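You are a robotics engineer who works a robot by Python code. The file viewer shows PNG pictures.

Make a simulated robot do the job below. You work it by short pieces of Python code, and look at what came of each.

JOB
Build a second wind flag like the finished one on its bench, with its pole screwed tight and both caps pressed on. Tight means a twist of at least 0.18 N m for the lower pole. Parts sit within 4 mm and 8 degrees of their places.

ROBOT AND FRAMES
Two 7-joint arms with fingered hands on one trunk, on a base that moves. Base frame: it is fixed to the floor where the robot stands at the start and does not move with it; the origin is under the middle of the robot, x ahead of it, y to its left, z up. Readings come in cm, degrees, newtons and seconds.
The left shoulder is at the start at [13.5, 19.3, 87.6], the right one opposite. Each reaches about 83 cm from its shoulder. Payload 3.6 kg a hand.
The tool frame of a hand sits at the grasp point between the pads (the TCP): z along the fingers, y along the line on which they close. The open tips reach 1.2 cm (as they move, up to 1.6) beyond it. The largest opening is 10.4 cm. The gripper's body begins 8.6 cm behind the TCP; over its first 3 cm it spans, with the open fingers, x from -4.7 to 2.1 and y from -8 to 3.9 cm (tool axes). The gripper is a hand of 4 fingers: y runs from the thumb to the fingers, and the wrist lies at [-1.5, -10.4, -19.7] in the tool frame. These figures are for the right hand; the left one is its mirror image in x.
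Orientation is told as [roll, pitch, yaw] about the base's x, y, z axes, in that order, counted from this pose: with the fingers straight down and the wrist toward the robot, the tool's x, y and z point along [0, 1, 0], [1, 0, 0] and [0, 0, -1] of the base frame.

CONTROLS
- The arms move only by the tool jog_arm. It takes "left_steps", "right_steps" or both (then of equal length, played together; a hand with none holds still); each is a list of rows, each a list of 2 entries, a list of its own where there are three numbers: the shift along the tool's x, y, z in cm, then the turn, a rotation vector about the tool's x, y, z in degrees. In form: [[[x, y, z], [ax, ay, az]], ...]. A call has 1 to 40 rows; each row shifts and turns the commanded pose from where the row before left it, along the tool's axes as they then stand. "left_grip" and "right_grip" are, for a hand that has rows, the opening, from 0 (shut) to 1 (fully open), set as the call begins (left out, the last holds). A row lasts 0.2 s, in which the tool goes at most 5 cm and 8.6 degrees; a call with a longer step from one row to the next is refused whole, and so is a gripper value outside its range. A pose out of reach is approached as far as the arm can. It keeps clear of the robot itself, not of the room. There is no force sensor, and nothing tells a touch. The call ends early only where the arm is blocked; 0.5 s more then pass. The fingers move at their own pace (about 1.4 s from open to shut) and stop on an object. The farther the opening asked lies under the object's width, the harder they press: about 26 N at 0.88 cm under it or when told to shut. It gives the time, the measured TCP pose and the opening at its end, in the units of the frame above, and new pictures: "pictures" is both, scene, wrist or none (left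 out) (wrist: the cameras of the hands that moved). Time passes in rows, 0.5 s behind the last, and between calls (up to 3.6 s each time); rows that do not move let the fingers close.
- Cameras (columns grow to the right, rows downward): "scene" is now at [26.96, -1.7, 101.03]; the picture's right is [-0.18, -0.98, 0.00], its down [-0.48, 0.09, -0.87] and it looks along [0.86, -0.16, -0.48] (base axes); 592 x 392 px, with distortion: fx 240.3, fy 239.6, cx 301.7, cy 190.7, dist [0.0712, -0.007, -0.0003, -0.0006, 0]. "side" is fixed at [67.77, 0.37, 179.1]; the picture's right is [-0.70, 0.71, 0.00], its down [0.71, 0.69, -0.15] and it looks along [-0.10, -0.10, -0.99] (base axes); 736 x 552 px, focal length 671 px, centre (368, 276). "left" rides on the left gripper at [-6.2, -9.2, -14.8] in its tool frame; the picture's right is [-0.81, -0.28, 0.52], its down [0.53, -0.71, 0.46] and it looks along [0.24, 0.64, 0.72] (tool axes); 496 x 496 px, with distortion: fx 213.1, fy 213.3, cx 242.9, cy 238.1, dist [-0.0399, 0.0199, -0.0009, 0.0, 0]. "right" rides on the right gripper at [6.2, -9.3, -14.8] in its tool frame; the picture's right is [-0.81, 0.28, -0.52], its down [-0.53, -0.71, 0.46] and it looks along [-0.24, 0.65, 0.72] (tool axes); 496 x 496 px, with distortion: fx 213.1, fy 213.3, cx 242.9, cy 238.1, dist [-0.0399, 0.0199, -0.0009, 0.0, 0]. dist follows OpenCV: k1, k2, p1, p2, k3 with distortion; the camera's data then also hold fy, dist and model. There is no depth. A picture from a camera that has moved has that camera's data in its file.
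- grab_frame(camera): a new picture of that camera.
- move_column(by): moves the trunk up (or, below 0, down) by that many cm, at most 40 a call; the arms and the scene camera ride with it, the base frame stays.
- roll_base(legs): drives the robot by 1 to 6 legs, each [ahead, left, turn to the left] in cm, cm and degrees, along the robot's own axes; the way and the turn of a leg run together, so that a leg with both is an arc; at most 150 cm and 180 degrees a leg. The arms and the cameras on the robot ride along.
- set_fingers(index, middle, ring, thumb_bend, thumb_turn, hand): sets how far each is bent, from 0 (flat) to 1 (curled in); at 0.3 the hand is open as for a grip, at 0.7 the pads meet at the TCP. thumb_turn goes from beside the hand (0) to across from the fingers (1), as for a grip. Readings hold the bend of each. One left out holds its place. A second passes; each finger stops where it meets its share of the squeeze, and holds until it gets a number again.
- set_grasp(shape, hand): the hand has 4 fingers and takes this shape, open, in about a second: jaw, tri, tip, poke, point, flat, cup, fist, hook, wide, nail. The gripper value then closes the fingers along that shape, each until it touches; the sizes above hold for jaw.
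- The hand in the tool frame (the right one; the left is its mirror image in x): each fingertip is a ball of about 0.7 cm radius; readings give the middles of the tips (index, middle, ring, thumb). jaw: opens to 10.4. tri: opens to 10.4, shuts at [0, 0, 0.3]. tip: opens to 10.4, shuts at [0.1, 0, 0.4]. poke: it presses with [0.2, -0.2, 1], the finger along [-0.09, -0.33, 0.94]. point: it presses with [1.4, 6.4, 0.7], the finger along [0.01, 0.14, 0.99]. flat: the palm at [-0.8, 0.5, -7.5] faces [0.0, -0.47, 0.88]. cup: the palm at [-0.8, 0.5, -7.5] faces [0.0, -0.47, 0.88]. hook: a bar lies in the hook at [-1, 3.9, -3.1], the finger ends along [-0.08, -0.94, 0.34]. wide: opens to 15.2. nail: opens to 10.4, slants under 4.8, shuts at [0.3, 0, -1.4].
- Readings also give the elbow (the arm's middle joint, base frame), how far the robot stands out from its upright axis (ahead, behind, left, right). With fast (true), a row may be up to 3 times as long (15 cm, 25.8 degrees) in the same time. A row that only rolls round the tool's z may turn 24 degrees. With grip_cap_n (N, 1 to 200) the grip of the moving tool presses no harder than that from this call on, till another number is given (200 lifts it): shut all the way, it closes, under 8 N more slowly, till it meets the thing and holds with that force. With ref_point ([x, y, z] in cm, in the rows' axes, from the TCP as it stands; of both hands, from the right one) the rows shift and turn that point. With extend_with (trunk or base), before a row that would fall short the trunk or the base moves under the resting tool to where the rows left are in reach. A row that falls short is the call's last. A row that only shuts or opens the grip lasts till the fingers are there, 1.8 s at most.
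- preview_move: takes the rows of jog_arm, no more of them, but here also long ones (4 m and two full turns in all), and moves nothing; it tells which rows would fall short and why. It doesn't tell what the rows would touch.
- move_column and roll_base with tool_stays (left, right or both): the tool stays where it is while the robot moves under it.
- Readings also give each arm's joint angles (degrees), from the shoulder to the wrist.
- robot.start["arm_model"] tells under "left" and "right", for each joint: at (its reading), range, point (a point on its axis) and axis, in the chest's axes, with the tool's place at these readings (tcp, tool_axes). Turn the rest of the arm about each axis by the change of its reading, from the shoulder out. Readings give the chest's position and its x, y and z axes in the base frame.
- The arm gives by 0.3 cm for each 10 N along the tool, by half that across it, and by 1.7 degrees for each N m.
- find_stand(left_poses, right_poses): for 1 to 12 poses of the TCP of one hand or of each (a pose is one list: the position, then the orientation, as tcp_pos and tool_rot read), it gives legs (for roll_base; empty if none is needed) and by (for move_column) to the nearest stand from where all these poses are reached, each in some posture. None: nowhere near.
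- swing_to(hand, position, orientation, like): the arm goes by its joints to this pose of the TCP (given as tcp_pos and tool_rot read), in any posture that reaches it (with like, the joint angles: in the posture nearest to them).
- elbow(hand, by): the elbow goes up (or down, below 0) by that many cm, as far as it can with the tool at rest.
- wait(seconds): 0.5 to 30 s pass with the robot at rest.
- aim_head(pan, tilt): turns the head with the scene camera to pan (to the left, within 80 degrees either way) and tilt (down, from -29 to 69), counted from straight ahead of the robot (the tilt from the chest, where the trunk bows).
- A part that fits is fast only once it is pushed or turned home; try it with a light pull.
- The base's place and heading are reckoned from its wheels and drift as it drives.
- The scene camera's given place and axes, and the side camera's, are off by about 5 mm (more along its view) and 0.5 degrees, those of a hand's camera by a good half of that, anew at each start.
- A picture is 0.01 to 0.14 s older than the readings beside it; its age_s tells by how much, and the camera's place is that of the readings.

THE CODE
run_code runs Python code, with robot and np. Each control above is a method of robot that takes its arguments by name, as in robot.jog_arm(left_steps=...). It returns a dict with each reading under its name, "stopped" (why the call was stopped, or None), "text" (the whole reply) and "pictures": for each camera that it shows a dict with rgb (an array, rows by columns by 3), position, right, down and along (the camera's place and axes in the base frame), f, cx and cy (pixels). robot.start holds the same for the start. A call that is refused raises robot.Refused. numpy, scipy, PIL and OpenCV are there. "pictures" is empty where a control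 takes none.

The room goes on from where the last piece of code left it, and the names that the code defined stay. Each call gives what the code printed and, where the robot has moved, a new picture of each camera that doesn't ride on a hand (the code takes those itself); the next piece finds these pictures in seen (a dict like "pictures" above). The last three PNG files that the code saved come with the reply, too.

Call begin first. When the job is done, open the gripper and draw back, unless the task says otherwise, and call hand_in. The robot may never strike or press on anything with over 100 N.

Request:
begin()

```text
The code runs in /workdir/runs/start0.
clock: 0.0
left_tcp_pos: [55.66, 12.42, 101.05]
left_tool_rot: [0.0, 0.0, 0.0]
left_gripper_width: 10.37
left_shape: jaw
left_bend: [0.3, 0.3, 0.3, 0.3, 0.97]
left_fingertips: [[-0.58, 5.77, 0.27], [1.11, 5.97, 0.39], [2.82, 5.97, -0.01], [0.0, -5.86, 0.24]]
left_joint angles: [159.4, 31.5, -58.3, 90.8, 79.1, -115.2, 54.1]
left_elbow: [38.08, 33.57, 100.66]
right_tcp_pos: [47.68, -29.97, 101.98]
right_tool_rot: [0.0, -0.1, 0.0]
right_gripper_width: 10.33
right_shape: jaw
right_bend: [0.3, 0.3, 0.3, 0.3, 0.97]
right_fingertips: [[0.61, 5.74, 0.32], [-1.03, 5.94, 0.47], [-2.79, 5.89, 0.03], [0.01, -5.91, 0.22]]
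right_joint angles: [168.7, 61.2, -62.4, 99.1, -87.1, 115.2, -141.8]
right_elbow: [26.8, -45.56, 98.45]
trunk travel left (down, up): [-11.5, 42.2]
robot x, y, heading: [0.04, 0.33, -0.1]
stands out: [63.3, 29.9, 41.2, 52.7]
chest position: [12.15, 0.05, 88.98]
chest axes: [[0.7151, 0.0, -0.6991], [0.0, 1.0, 0.0], [0.6991, 0.0, 0.7151]]
head pan, tilt: [-10.5, 29.0]
at 0 s; pictures: scene, side
```

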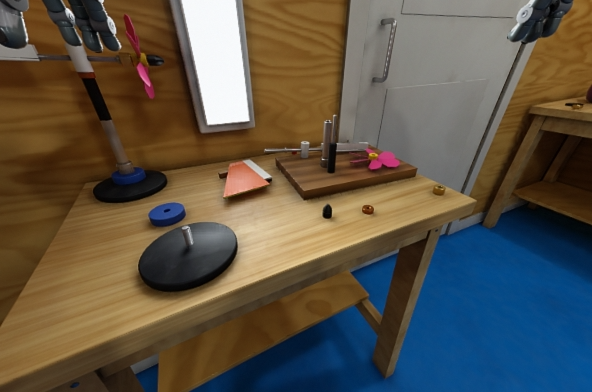

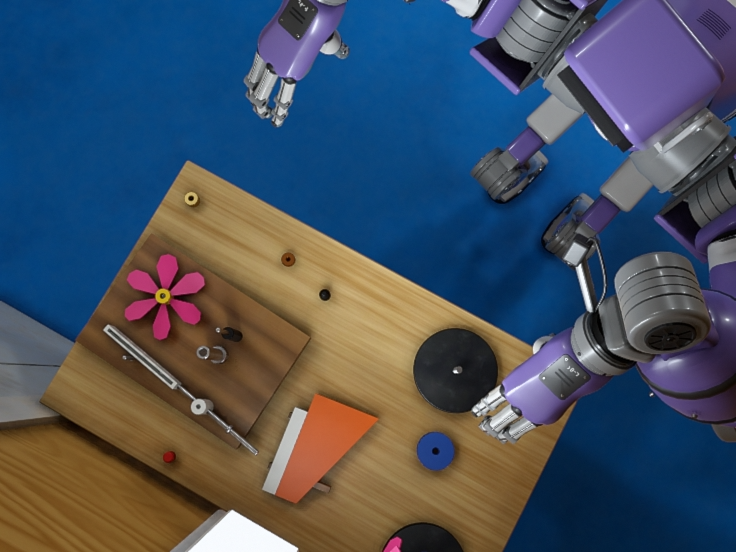

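```python
import cv2, json
from PIL import Image
print(robot.start.keys())
print(robot.start['arm_model'])
for k,p in robot.start['pictures'].items():
    print(k,{a:(b if a!='rgb' else b.shape) for a,b in p.items()})
def save(p,name,s=2,crop=None):
    im=p['rgb'] if isinstance(p,dict) else p
    if crop: im=im[crop[1]:crop[3],crop[0]:crop[2]]
    im=cv2.resize(np.ascontiguousarray(im),None,fx=s,fy=s,interpolation=cv2.INTER_CUBIC)
    Image.fromarray(im).save(name)
P0=robot.start['pictures']
save(P0['scene'],'a.png',3)
save(P0['side'],'b.png',3,(20,150,600,552))
import time
```

```text
dict_keys(['stopped', 'text', 'clock', 'left_tcp_pos', 'left_tool_rot', 'left_gripper_width', 'left_shape', 'left_bend', 'left_fingertips', 'left_joint angles', 'left_elbow', 'right_tcp_pos', 'right_tool_rot', 'right_gripper_width', 'right_shape', 'right_bend', 'right_fingertips', 'right_joint angles', 'right_elbow', 'trunk travel left (down, up)', 'robot x, y, heading', 'stands out', 'chest position', 'chest axes', 'head pan, tilt', 'pictures', 'arm_model'])
{'left': {'at': [159.39, 31.48, -58.25, 90.84, 79.14, -115.17, 54.06], 'range': [[-66.0, 170.0], [-23.0, 147.0], [-147.0, 147.0], [2.0, 144.0], [-164.0, 164.0], [-115.0, 115.0], [-172.0, 172.0]], 'point': [[2.0, 12.46, 0.0], [2.0, 19.26, 0.0], [4.81, 24.15, 7.47], [10.39, 33.44, 26.66], [8.11, 28.18, 34.44], [1.44, 13.83, 45.98], [6.88, 13.83, 45.15]], 'axis': [[0.0, -1.0, 0.0], [-0.936, 0.0, 0.352], [-0.3002, -0.5223, -0.7982], [0.8927, -0.4487, -0.0422], [0.3405, 0.7328, -0.5892], [-0.1218, -0.587, -0.8004], [-0.9886, 0.0, 0.1504]], 'slides': [False, False, False, False, False, False, False], 'tcp': [22.7, 12.33, 39.17], 'tool_axes': [[-0.0001, 1.0, -0.0001], [0.7151, 0.0001, 0.699], [0.699, 0.0, -0.7151]]}, 'right': {'at': [168.71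, 61.15, -62.37, 99.09, -87.12, 115.16, -141.75], 'range': [[-66.0, 170.0], [-23.0, 147.0], [-147.0, 147.0], [2.0, 144.0], [-164.0, 164.0], [-115.0, 115.0], [-172.0, 172.0]], 'point': [[2.0, -12.46, 0.0], [2.0, -19.26, 0.0], [2.88, -27.46, 4.43], [4.07, -45.34, 17.25], [1.3, -42.5, 26.06], [-4.84, -31.53, 41.07], [0.59, -31.52, 40.25]], 'axis': [[0.0, -1.0, 0.0], [0.9806, 0.0, -0.1958], [0.0945, -0.8759, 0.4732], [-0.9483, -0.2238, -0.2249], [-0.314, 0.5605, 0.7663], [-0.0931, 0.7851, -0.6123], [0.9887, 0.0003, -0.15]], 'slides': [False, False, False, False, False, False, False], 'tcp': [16.42, -30.02, 34.28], 'tool_axes': [[-0.0004, 1.0, -0.0004], [0.7148, 0.0005, 0.6993], [0.6993, 0.0, -0.7148]]}}
scene {'position': array([ 26.96,  -1.7 , 101.03]), 'right': array([-0.1814, -0.9834,  0.    ]), 'down': array([-0.477 ,  0.088 , -0.8745]), 'along': array([ 0.86  , -0.1586, -0.485 ]), 'f': 240.3, 'cx': 301.7, 'cy': 190.7, 'fy': 239.6, 'dist': array([ 0.0712, -0.007 , -0.0003, -0.0006,  0.    ]), 'model': 'radial', 'age_s': 0.049, 'rgb': (392, 592, 3)}
right {'position': array([ 38.44, -23.82, 117.  ]), 'right': array([ 0.2758, -0.8105,  0.5167]), 'down': array([-0.712 , -0.5334, -0.4566]), 'along': array([ 0.6457, -0.242 , -0.7242]), 'f': 213.1, 'cx': 242.9, 'cy': 238.1, 'fy': 213.3, 'dist': array([-0.0399,  0.0199, -0.0009,  0.    ,  0.    ]), 'model': 'radial', 'age_s': 0.046, 'rgb': (496, 496, 3)}
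left {'position': array([ 46.44,   6.06, 115.94]), 'right': array([-0.2771, -0.8105, -0.5159]), 'down': array([-0.713 ,  0.5334, -0.4551]), 'along': array([ 0.6441,  0.2417, -0.7257]), 'f': 213.1, 'cx': 242.9, 'cy': 238.1, 'fy': 213.3, 'dist': array([-0.0399,  0.0199, -0.0009,  0.    ,  0.    ]), 'model': 'radial', 'age_s': 0.044, 'rgb': (496, 496, 3)}
side {'position': array([ 67.77,   0.37, 179.1 ]), 'right': array([-0.7003,  0.7138,  0.    ]), 'down': array([ 0.7062,  0.6928, -0.1462]), 'along': array([-0.1044, -0.1024, -0.9893]), 'f': 670.6, 'cx': 368.0, 'cy': 276.0, 'age_s': 0.091, 'rgb': (552, 736, 3)}
at 0 s; pictures: a.png, b.png
```

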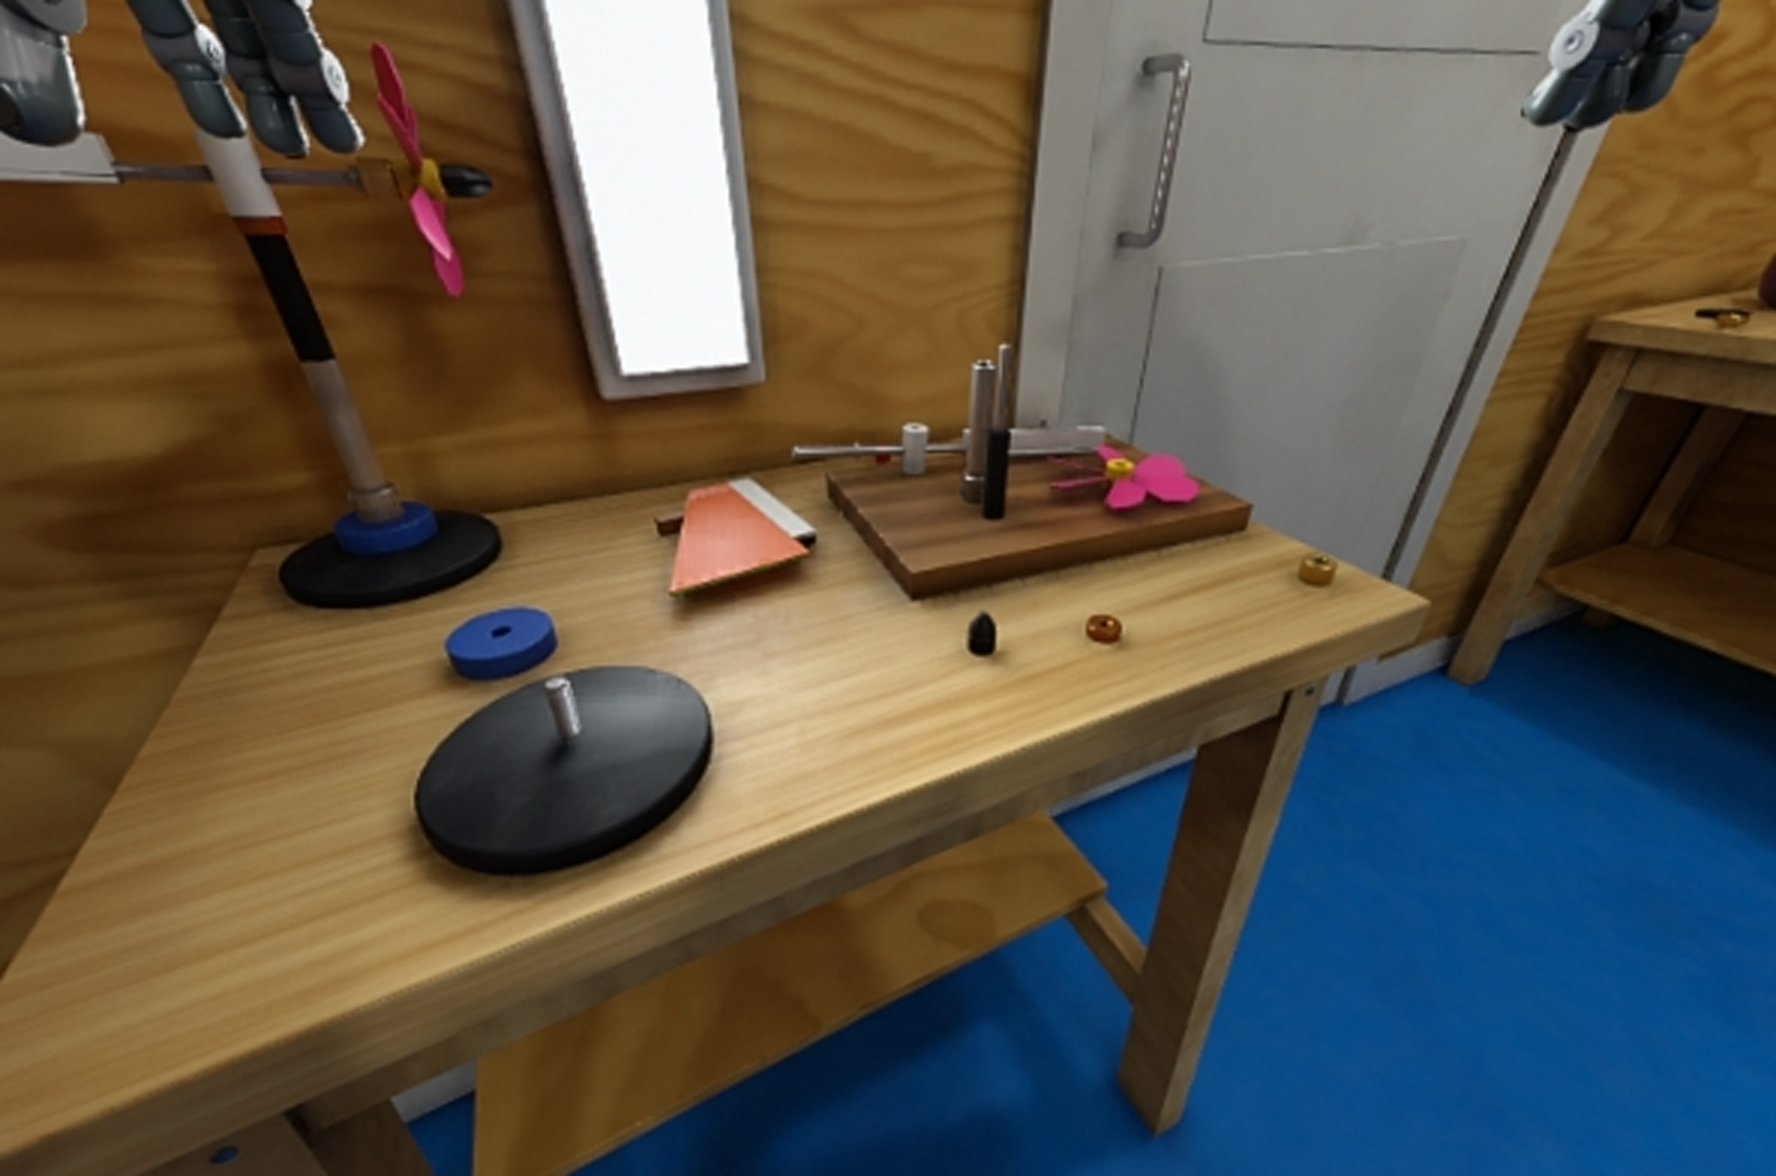

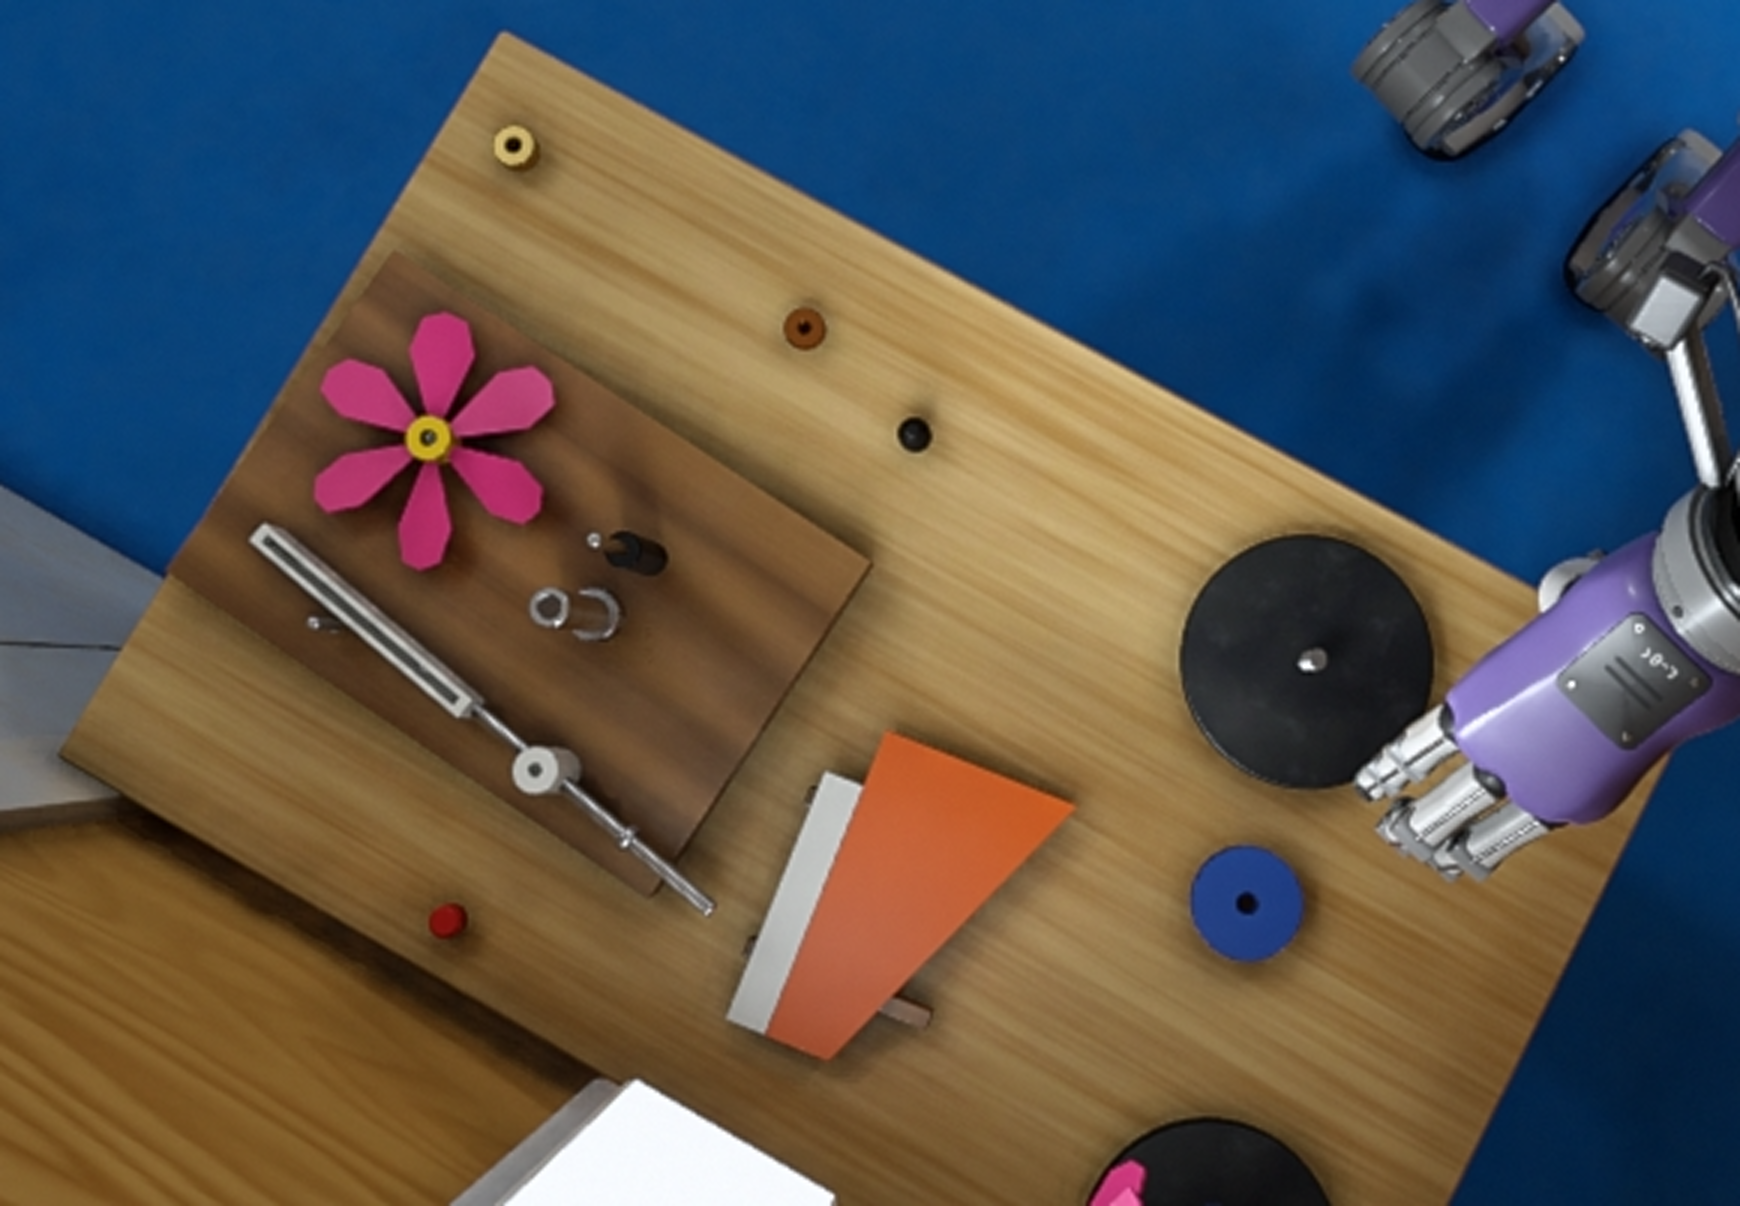

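```python
save(P0['left'],'a.png',2); save(P0['right'],'b.png',2)
r=robot.aim_head(pan=25,tilt=10)
print(r['text'])
save(r['pictures']['scene'],'c.png',3)
```

```text
clock: 1.4
left_tcp_pos: [55.66, 12.42, 101.05]
left_tool_rot: [0.0, 0.0, 0.0]
left_gripper_width: 10.37
left_shape: jaw
left_bend: [0.3, 0.3, 0.3, 0.3, 0.97]
left_fingertips: [[-0.58, 5.77, 0.27], [1.11, 5.97, 0.39], [2.82, 5.97, -0.01], [0.0, -5.86, 0.24]]
left_joint angles: [159.4, 31.5, -58.3, 90.8, 79.1, -115.2, 54.1]
left_elbow: [38.08, 33.57, 100.66]
right_tcp_pos: [47.69, -29.97, 101.98]
right_tool_rot: [0.0, -0.1, 0.0]
right_gripper_width: 10.33
right_shape: jaw
right_bend: [0.3, 0.3, 0.3, 0.3, 0.97]
right_fingertips: [[0.61, 5.74, 0.32], [-1.03, 5.94, 0.47], [-2.79, 5.89, 0.03], [0.01, -5.91, 0.22]]
right_joint angles: [168.7, 61.2, -62.4, 99.1, -87.1, 115.2, -141.8]
right_elbow: [26.8, -45.56, 98.45]
trunk travel left (down, up): [-11.5, 42.2]
robot x, y, heading: [0.04, 0.33, -0.1]
stands out: [63.3, 29.9, 41.2, 52.7]
chest position: [12.15, 0.05, 88.98]
chest axes: [[0.7151, 0.0, -0.6991], [0.0, 1.0, 0.0], [0.6991, 0.0, 0.7151]]
head pan, tilt: [25.0, 10.0]
at 1 s; pictures: scene, side, a.png, b.png, c.png
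```

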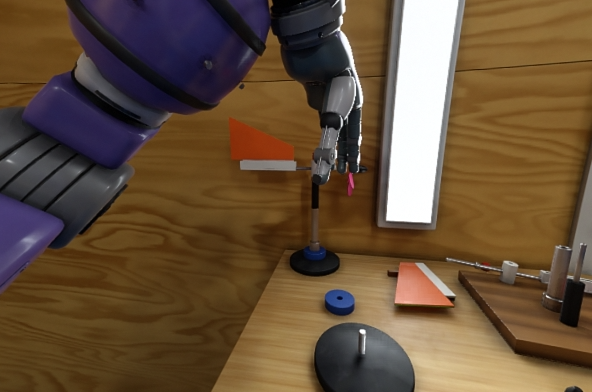

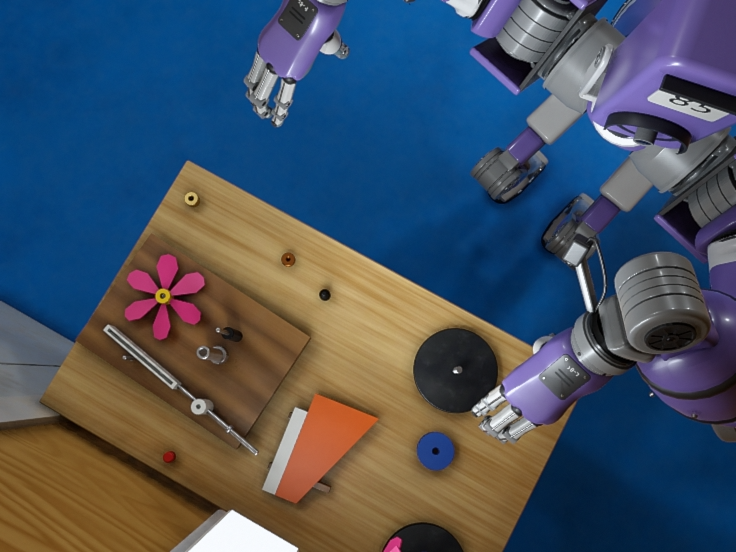

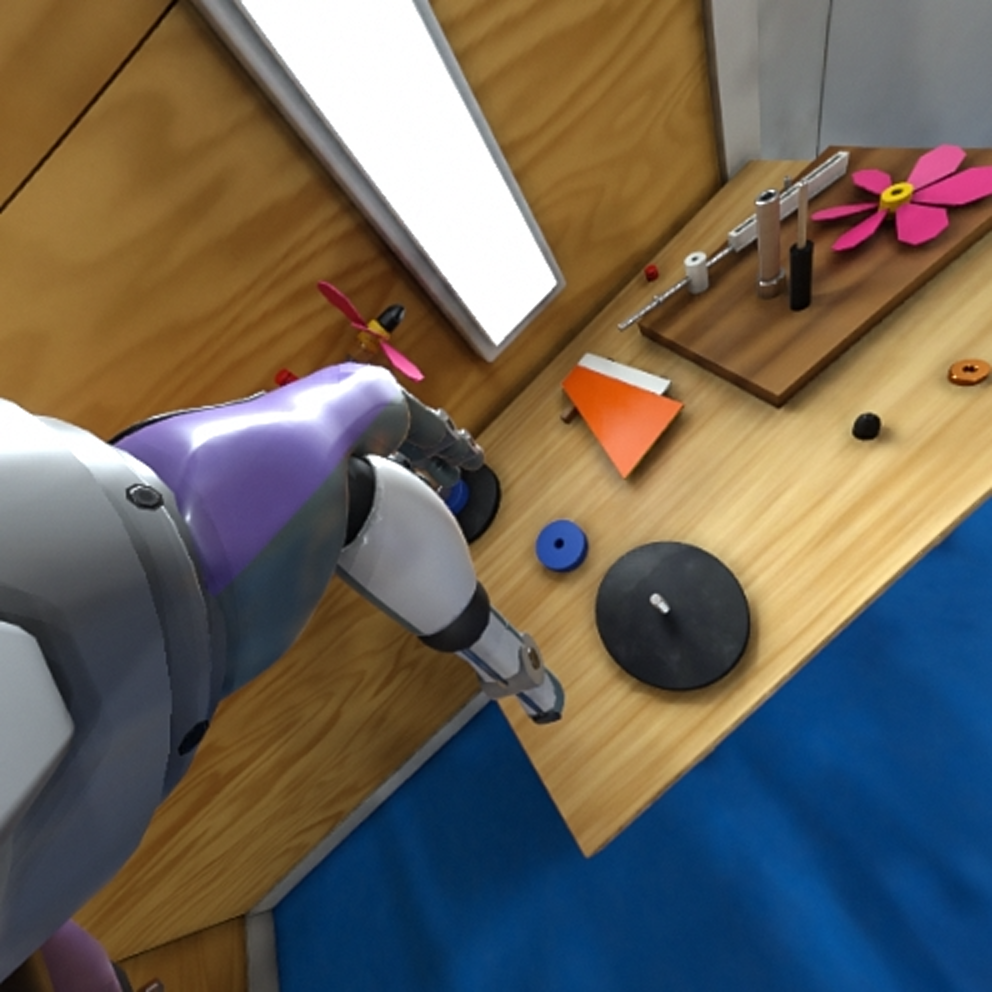

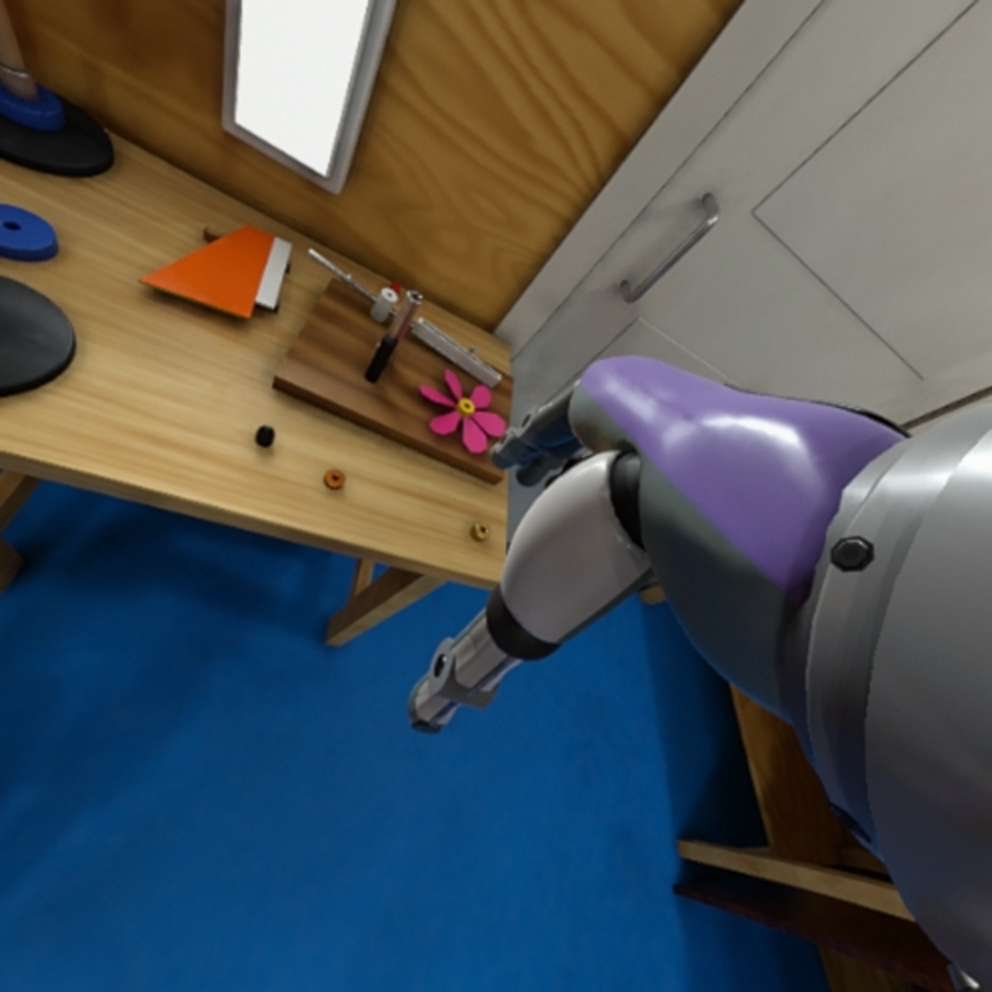

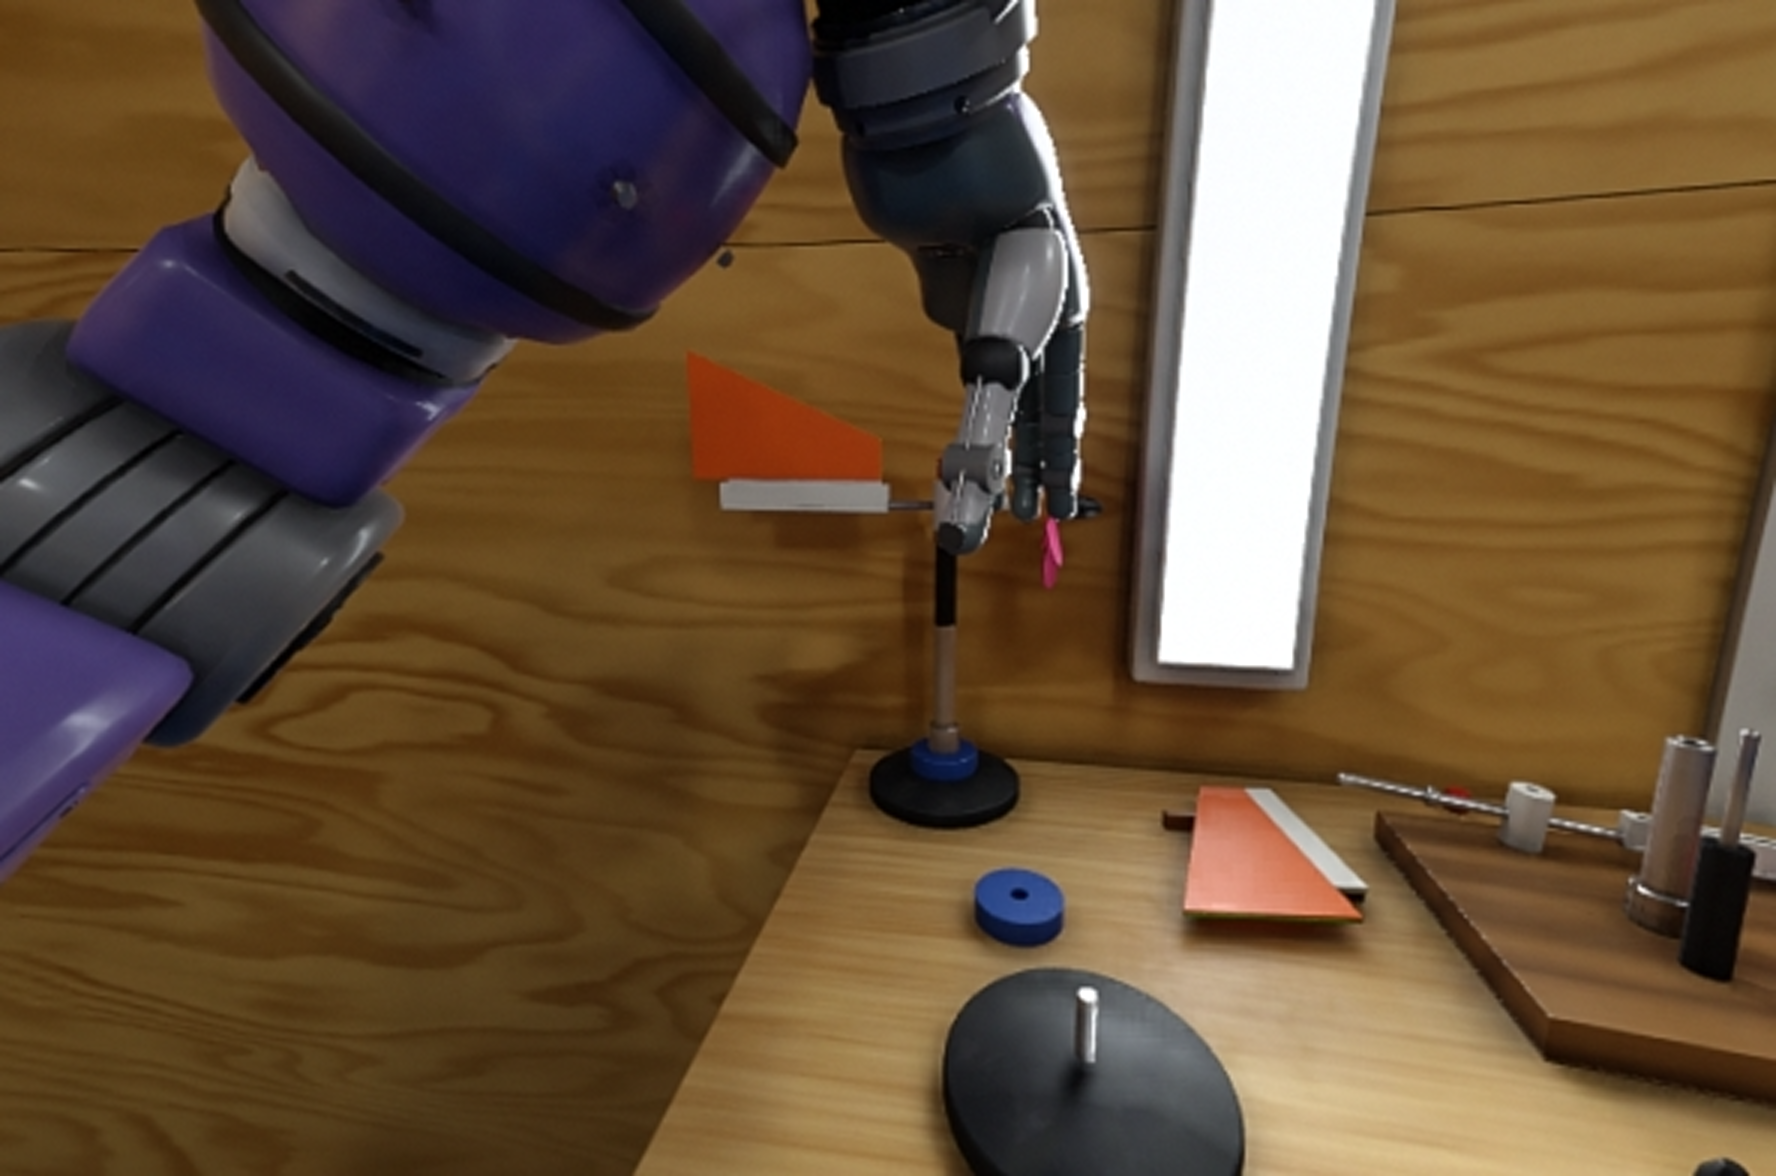

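```python
from scipy.spatial.transform import Rotation as Rot
np.set_printoptions(precision=2,suppress=True,linewidth=150)
def Kd(p):
    K=np.array([[p['f'],0,p['cx']],[0,p.get('fy',p['f']),p['cy']],[0,0,1.]])
    return K,np.array(p.get('dist',np.zeros(5)),float)
def Rc(p): return np.array([p['right'],p['down'],p['along']],float)
def ray(p,uv):
    K,d=Kd(p)
    x=cv2.undistortPointsIter(np.array([[uv]],float),K,d,None,None,(3,50,1e-9))[0,0]
    v=Rc(p).T@np.array([x[0],x[1],1.]); return np.array(p['position'],float),v/np.linalg.norm(v)
def proj(p,X):
    K,d=Kd(p); X=np.atleast_2d(np.array(X,float))
    Y=(X-p['position'])@Rc(p).T
    return cv2.projectPoints(Y,np.zeros(3),np.zeros(3),K,d)[0][:,0].squeeze()
def onz(p,uv,z):
    o,v=ray(p,uv); return o+v*(z-o[2])/v[2]
def tri(*obs):
    A=np.zeros((3,3));b=np.zeros(3);rs=[]
    for p,uv in obs:
        o,v=ray(p,uv);M=np.eye(3)-np.outer(v,v);A+=M;b+=M@o;rs.append((o,M))
    X=np.linalg.solve(A,b)
    return X,[round(float(np.linalg.norm(M@(X-o))),2) for o,M in rs]
sc=P0['scene'];sd=P0['side'];L=P0['left'];Rr=P0['right']
def S(u,v): return (sc,((u+.5)/3-.5,(v+.5)/3-.5))
def D(u,v): return (sd,((u+.5)/3-.5+20,(v+.5)/3-.5+150))
def LL(u,v): return (L,((u+.5)/2-.5,(v+.5)/2-.5))
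def RR(u,v): return (Rr,((u+.5)/2-.5,(v+.5)/2-.5))
for n,o in dict(stud=[S(557,682),D(1308,660),LL(655,598)],blue=[S(500,632),D(1246,903),LL(559,543),RR(11,226)],
  corner=[S(1428,601),D(503,32)],brass=[S(1318,563),D(513,145),RR(480,531)],washer=[S(1103,623),D(804,327),LL(968,369),RR(334,479)],
  nose=[S(983,612),D(912,434)],lowpole=[S(982,364),D(549,607),LL(768,195),RR(415,297)],pin=[S(1005,346),D(594,541),LL(802,183)],
  hub=[S(914,427),D(535,770),LL(695,259),RR(389,295)],prop=[S(1119,464),D(428,438),LL(897,193),RR(467,406)],axle=[S(795,453),D(711,910),LL(621,328),RR(310,252)],
  vanetip=[S(670,592),D(1075,805),LL(626,477),RR(140,281)],board=[S(912,575),D(871,564),LL(780,394),RR(274,379)],red=[D(446,920),LL(651,269)]).items():
    print(n,*tri(*o))
```

```text
stud [57.9   9.07 79.29] [0.6, 0.25, 0.56]
blue [68.48 15.25 75.97] [0.61, 0.27, 0.76, 0.1]
corner [ 63.58 -44.73  74.51] [0.19, 0.19]
brass [ 67.47 -39.31  75.78] [0.18, 0.23, 0.26]
washer [ 63.55 -21.58  75.27] [0.12, 0.29, 0.25, 0.28]
nose [ 63.75 -13.21  77.  ] [0.16, 0.16]
lowpole [ 81.02 -17.92  87.95] [0.42, 0.25, 0.42, 0.24]
pin [ 77.28 -18.12  90.06] [0.19, 0.25, 0.36]
hub [ 87.8  -14.05  81.13] [0.48, 0.25, 0.53, 0.17]
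prop [ 80.79 -30.15  79.17] [0.28, 0.29, 0.34, 0.25]
axle [86.69 -3.48 79.94] [0.42, 0.28, 0.65, 0.08]
vanetip [71.06  5.69 76.25] [0.55, 0.3, 0.73, 0.08]
board [ 69.71 -10.3   76.59] [0.31, 0.46, 0.57, 0.35]
red [ 97.18 -12.89  75.78] [0.36, 0.36]
at 1 s; pictures: none, as the robot has not moved
```

```python
R0=np.array([[0,1,0],[1,0,0],[0,0,-1.]]).T
def rpy2R(r): return Rot.from_euler('xyz',r,degrees=True).as_matrix()@R0
def R2rpy(R): return Rot.from_matrix(R@R0.T).as_euler('xyz',degrees=True)
def rv(v): return Rot.from_rotvec(np.array(v,float),degrees=True).as_matrix()
def Rz(a): return rv([0,0,a])
ST=dict(r)
def upd(r):
    global ST
    ST=r
    if r.get('stopped'): print('STOPPED:',r['stopped'])
    return r
def pose(h,r=None):
    r=r or ST
    return np.array(r[h+'_tcp_pos'],float),rpy2R(r[h+'_tool_rot'])
CMD={h:pose(h) for h in('left','right')}
def sync(*hs):
    for h in (hs or ('left','right')): CMD[h]=pose(h)
def mkrows(p0,Ra,p1,Rb,step=3.0,ang=6.0,n=None):
    w=Rot.from_matrix(Ra.T@Rb).as_rotvec(degrees=True)
    if n is None: n=int(max(1,np.ceil(np.linalg.norm(p1-p0)/step-1e-9),np.ceil(np.linalg.norm(w)/ang-1e-9)))
    rows=[];R=Ra.copy()
    for i in range(n):
        rows.append([(R.T@(p1-p0)/n).tolist(),(w/n).tolist()]);R=R@rv(w/n)
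    return rows
Z=[[0,0,0],[0,0,0]]
def stat(h):
    p,R=pose(h);pc,Rcm=CMD[h]
    print(h,'p',p,'rpy',np.array(ST[h+'_tool_rot']),'err',p-pc,Rot.from_matrix(R@Rcm.T).as_rotvec(degrees=True),'w',ST[h+'_gripper_width'],'q',ST[h+'_joint angles'])
def go(h,p=None,R=None,d=None,step=3.0,ang=6.0,grip=None,cap=None,hold=0,quiet=False,**kw):
    p0,Ra=CMD[h]
    p1=np.array(p,float) if p is not None else p0.copy()
    if d is not None: p1=p1+np.array(d,float)
    Rb=Ra if R is None else (rpy2R(R) if np.shape(R)==(3,) else R)
    rows=mkrows(p0,Ra,p1,Rb,step,ang)+[Z]*hold
    for i in range(0,len(rows),40):
        a={h+'_steps':rows[i:i+40]}
        if grip is not None and i==0: a[h+'_grip']=float(grip)
        if cap is not None and i==0: a['grip_cap_n']=cap
        r=upd(robot.jog_arm(**a,**kw))
        if r['stopped']:
            stat(h); sync(h); return r
    CMD[h]=(p1,Rb)
    if not quiet: stat(h)
    return r
def prev(h,p,R):
    p0,Ra=CMD[h]; Rb=rpy2R(R) if np.shape(R)==(3,) else R
    rows=mkrows(p0,Ra,np.array(p,float),Rb,5,8.5)
    if len(rows)>40: rows=mkrows(p0,Ra,np.array(p,float),Rb,n=40)
    r=robot.preview_move(**{h+'_steps':rows}); print(r['text']); return r
def grab(c):
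    r=robot.grab_frame(camera=c); p=r['pictures'][c]
    p['st']={k:v for k,v in ST.items() if k not in('pictures','text')}
    return p
prev('left',[50,28,104],[0,-20,20])
r=robot.grab_frame(camera='left'); print(r.keys(), r['text'])
```

```text
every row is in reach
left fingertips at the last pose, as now bent (base frame): [[55.5, 29.2, 105.8], [55.0, 30.9, 105.8], [54.4, 32.5, 106.2], [44.9, 26.0, 101.9]]
dict_keys(['stopped', 'text', 'taken', 'pictures']) taken
at 1 s; pictures: scene, side
```

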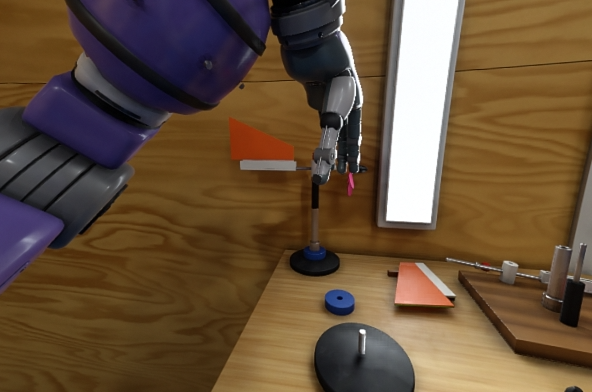

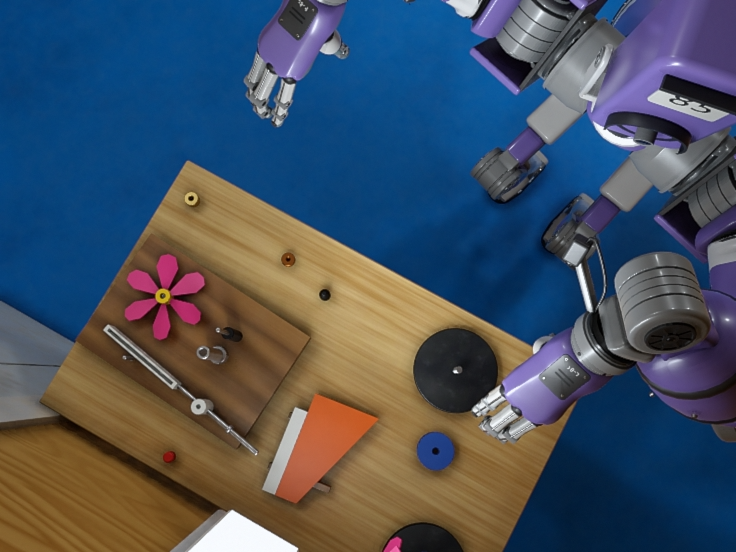

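```python
go('left',[56,30,108],[0,-20,20])
p=grab('scene'); F1=p
save(p,'a.png',6,(215,100,385,290))
l1=grab('left'); save(l1,'b.png',3)
```

```text
left p [ 56.04  29.57 107.99] rpy [ -0.1 -20.1  20. ] err [ 0.04 -0.43 -0.01] [-0.05 -0.13 -0.03] w 10.37 q [165.8, 50.1, -59.6, 96.3, 62.2, -113.2, 47.6]
at 3 s; pictures: scene, side, a.png, b.png
```

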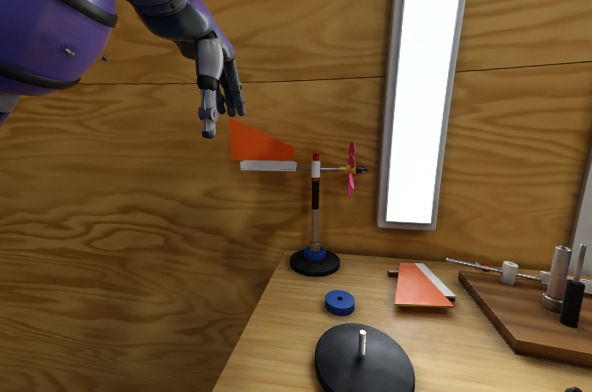

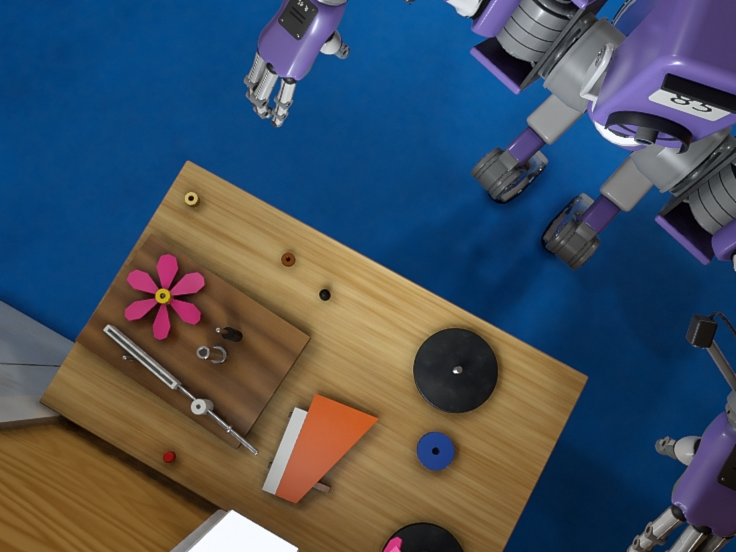

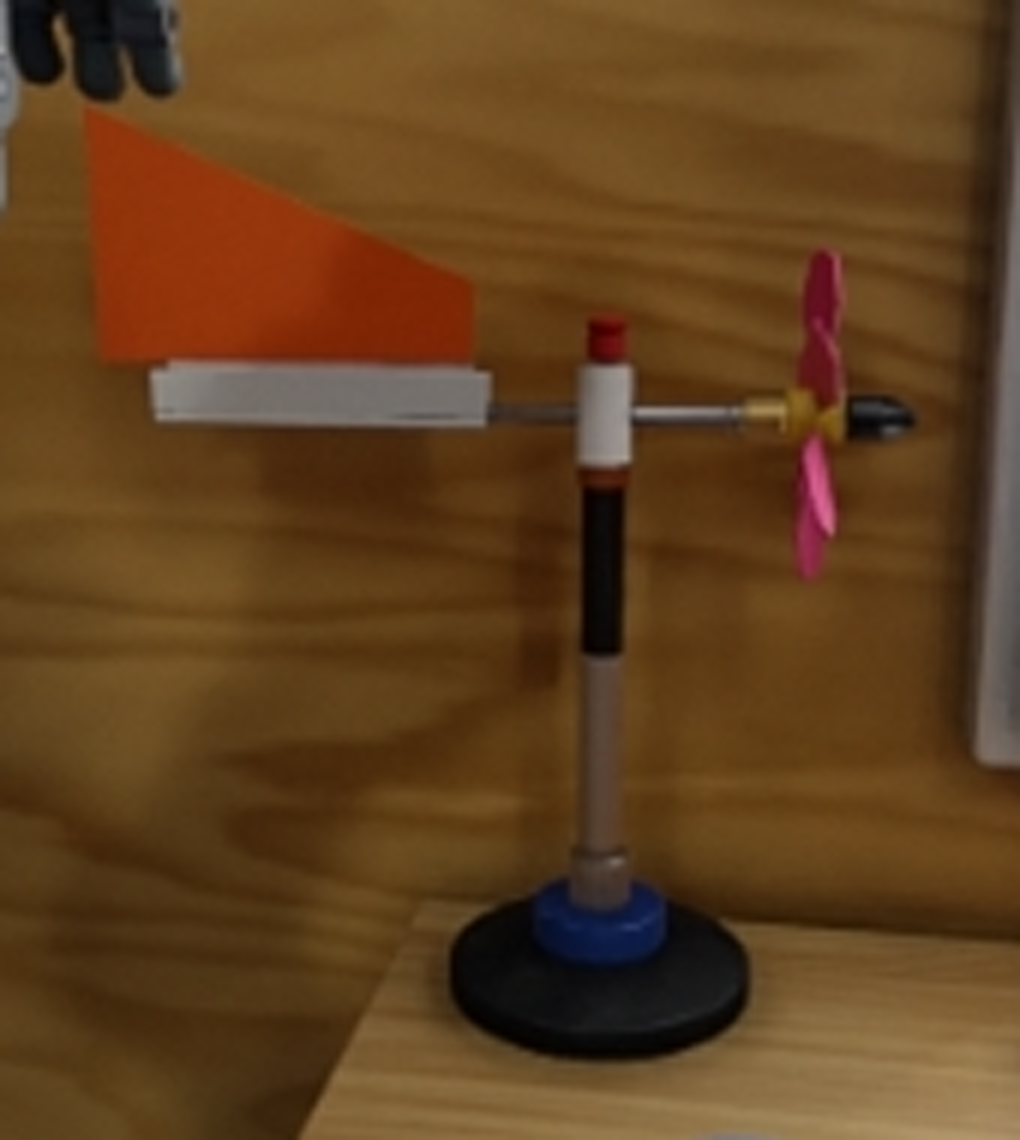

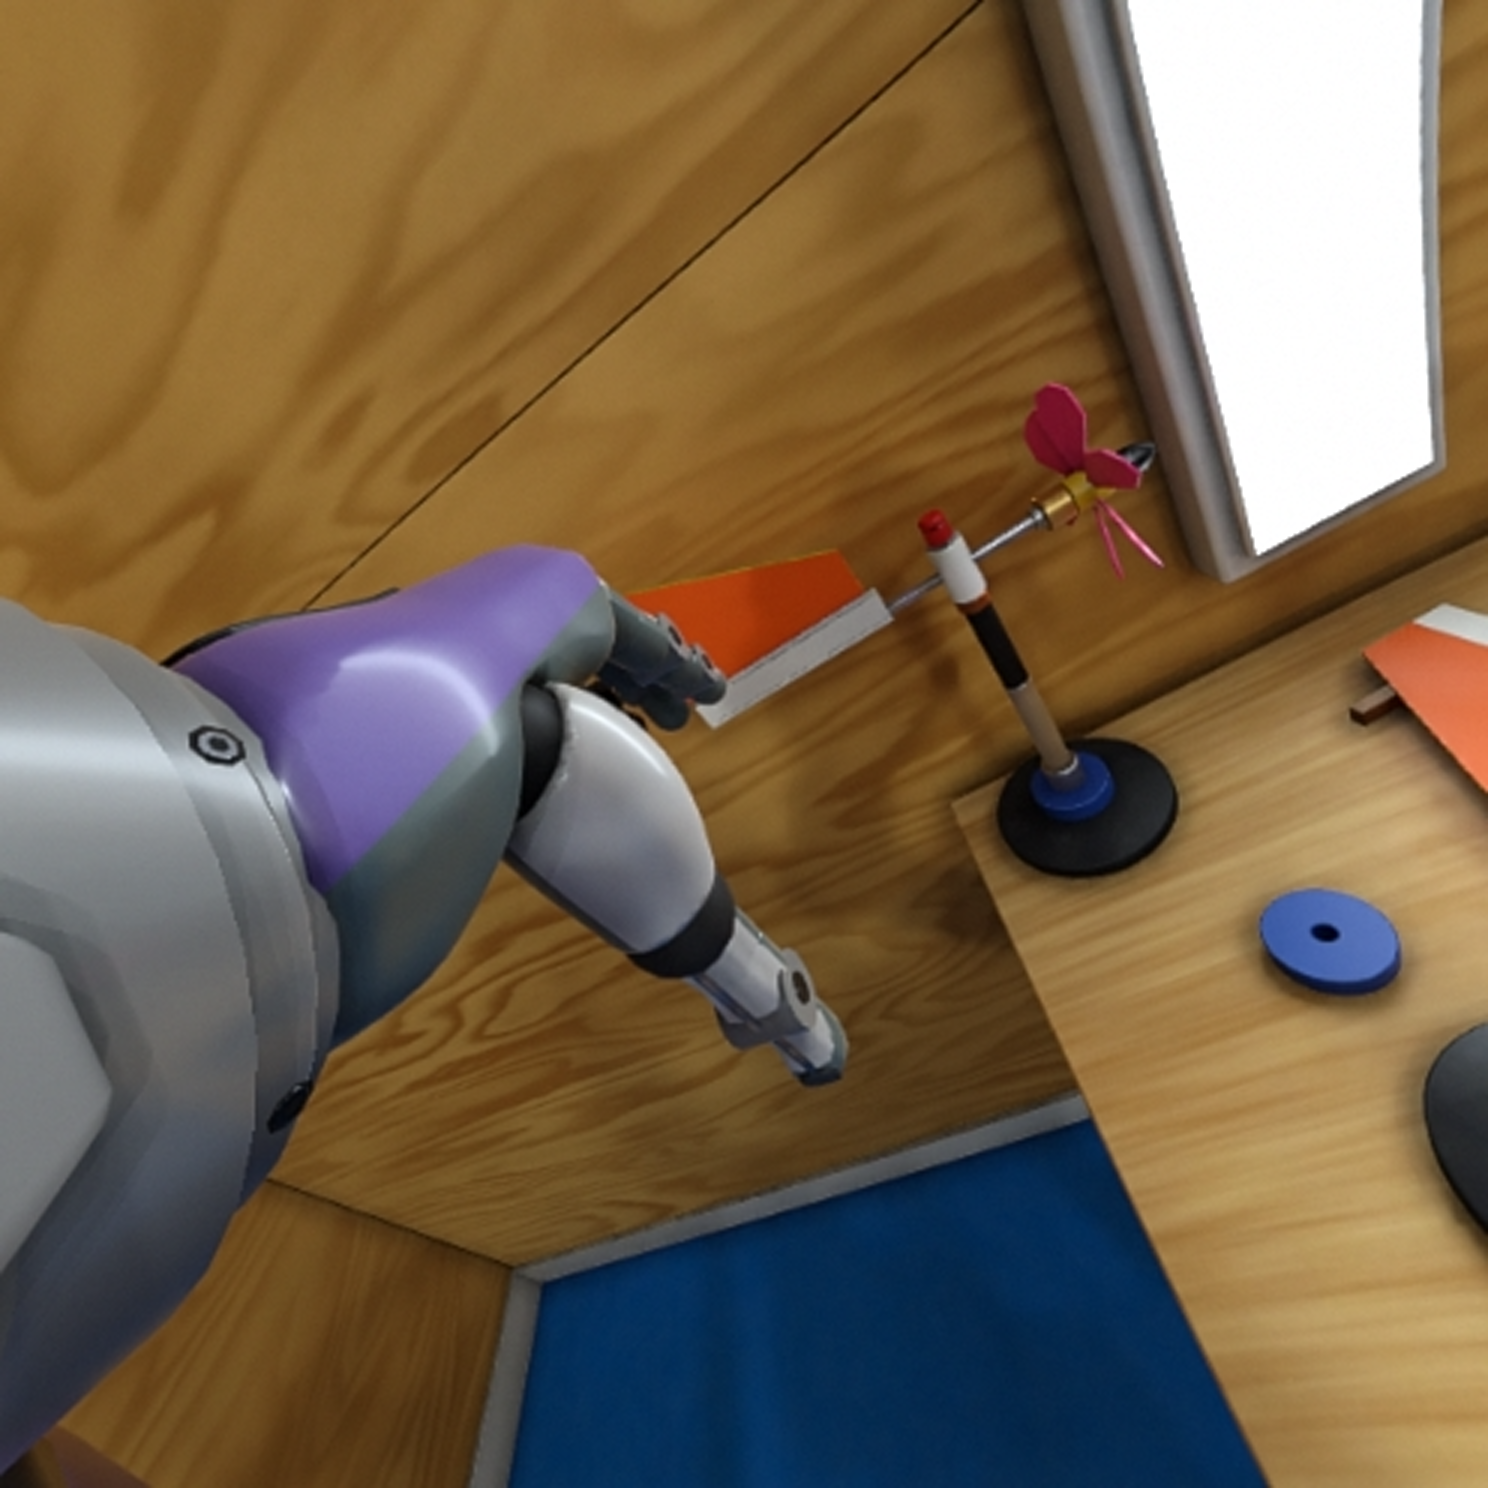

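```python
def C(p,s,x0=0,y0=0): return lambda u,v:(p,((u+.5)/s-.5+x0,(v+.5)/s-.5+y0))
a=C(F1,6,215,100);b=C(l1,3)
for n,o in dict(captop=[a(607,319),b(932,518)],nose=[a(916,419),b(1155,448)],vanefront=[a(473,286),b(836,551)],chanfrontbot=[a(488,425),b(892,620)],chanrearbot=[a(156,420),b(714,727)],
  collar=[a(745,414),b(1039,516)],benchcorner=[a(424,902),b(952,803)],blue=[C(F1,1)(339.3,297.6),b(1324,932)]).items():
    print(n,*tri(*o))
Xc=tri(a(607,319),b(932,518))[0]
def onvert(p,uv,xy):
    o,v=ray(p,uv); t=((np.array(xy[:2])-o[:2])@v[:2])/(v[:2]@v[:2]); return o+t*v
for n,uv in dict(captop=(607,318),hubtop=(606,364),hubbot=(605,464),washerbot=(604,486),blackbot=(602,654),flangetop=(600,856),bluetop=(600,900),basetop=(600,945)).items():
    print(n,onvert(*a(*uv),Xc))
print(onz(sd,(587,376),74.5),onz(sd,(187,160.5),74.5),onz(sd,(40,401),74.5))
```

```text
captop [ 79.92  25.15 103.4 ] [0.2, 0.2]
nose [83.92 13.96 99.49] [0.07, 0.07]
vanefront [ 78.94  30.47 104.68] [0.26, 0.26]
chanfrontbot [78.71 29.74 99.14] [0.23, 0.23]
chanrearbot [75.04 42.99 99.09] [0.55, 0.55]
collar [82.23 20.28 99.6 ] [0.06, 0.06]
benchcorner [85.47 36.34 74.83] [0.56, 0.56]
blue [68.52 15.31 75.79] [0.33, 0.33]
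captop [ 79.85  25.32 103.35]
hubtop [ 79.85  25.34 101.56]
hubbot [79.85 25.34 97.58]
washerbot [79.84 25.37 96.69]
blackbot [79.83 25.38 89.73]
flangetop [79.83 25.39 81.01]
bluetop [79.83 25.37 79.07]
basetop [79.84 25.36 77.06]
[44.2  24.58 74.5 ] [ 63.75 -44.59  74.5 ] [105.82 -32.8   74.5 ]
at 3 s; pictures: none, as the robot has not moved
```

```python
r=upd(robot.move_column(by=22)); print(r['text']); sync()
```

```text
clock: 6.5
left_tcp_pos: [56.02, 29.82, 130.13]
left_tool_rot: [0.0, -20.0, 20.0]
left_gripper_width: 10.37
left_shape: jaw
left_bend: [0.3, 0.3, 0.3, 0.3, 0.97]
left_fingertips: [[-0.58, 5.77, 0.27], [1.11, 5.97, 0.39], [2.82, 5.97, -0.01], [0.0, -5.86, 0.24]]
left_joint angles: [140.4, 39.8, -42.5, 87.2, 43.8, -115.1, 36.2]
left_elbow: [31.53, 37.94, 120.45]
right_tcp_pos: [47.78, -30.06, 124.07]
right_tool_rot: [0.0, -0.1, 0.1]
right_gripper_width: 10.33
right_shape: jaw
right_bend: [0.3, 0.3, 0.3, 0.3, 0.97]
right_fingertips: [[0.61, 5.74, 0.32], [-1.03, 5.94, 0.47], [-2.79, 5.89, 0.03], [0.01, -5.91, 0.22]]
right_joint angles: [146.6, 54.7, -54.4, 91.7, -97.3, 115.1, -147.1]
right_elbow: [25.89, -43.27, 119.98]
trunk travel left (down, up): [-33.5, 20.2]
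robot x, y, heading: [0.04, 0.33, -0.1]
stands out: [62.7, 27.7, 45.6, 50.9]
chest position: [6.56, 0.0, 111.45]
chest axes: [[0.8438, 0.0, -0.5367], [0.0, 1.0, 0.0], [0.5367, 0.0, 0.8438]]
head pan, tilt: [25.0, 10.0]
at 7 s; pictures: scene, side
```

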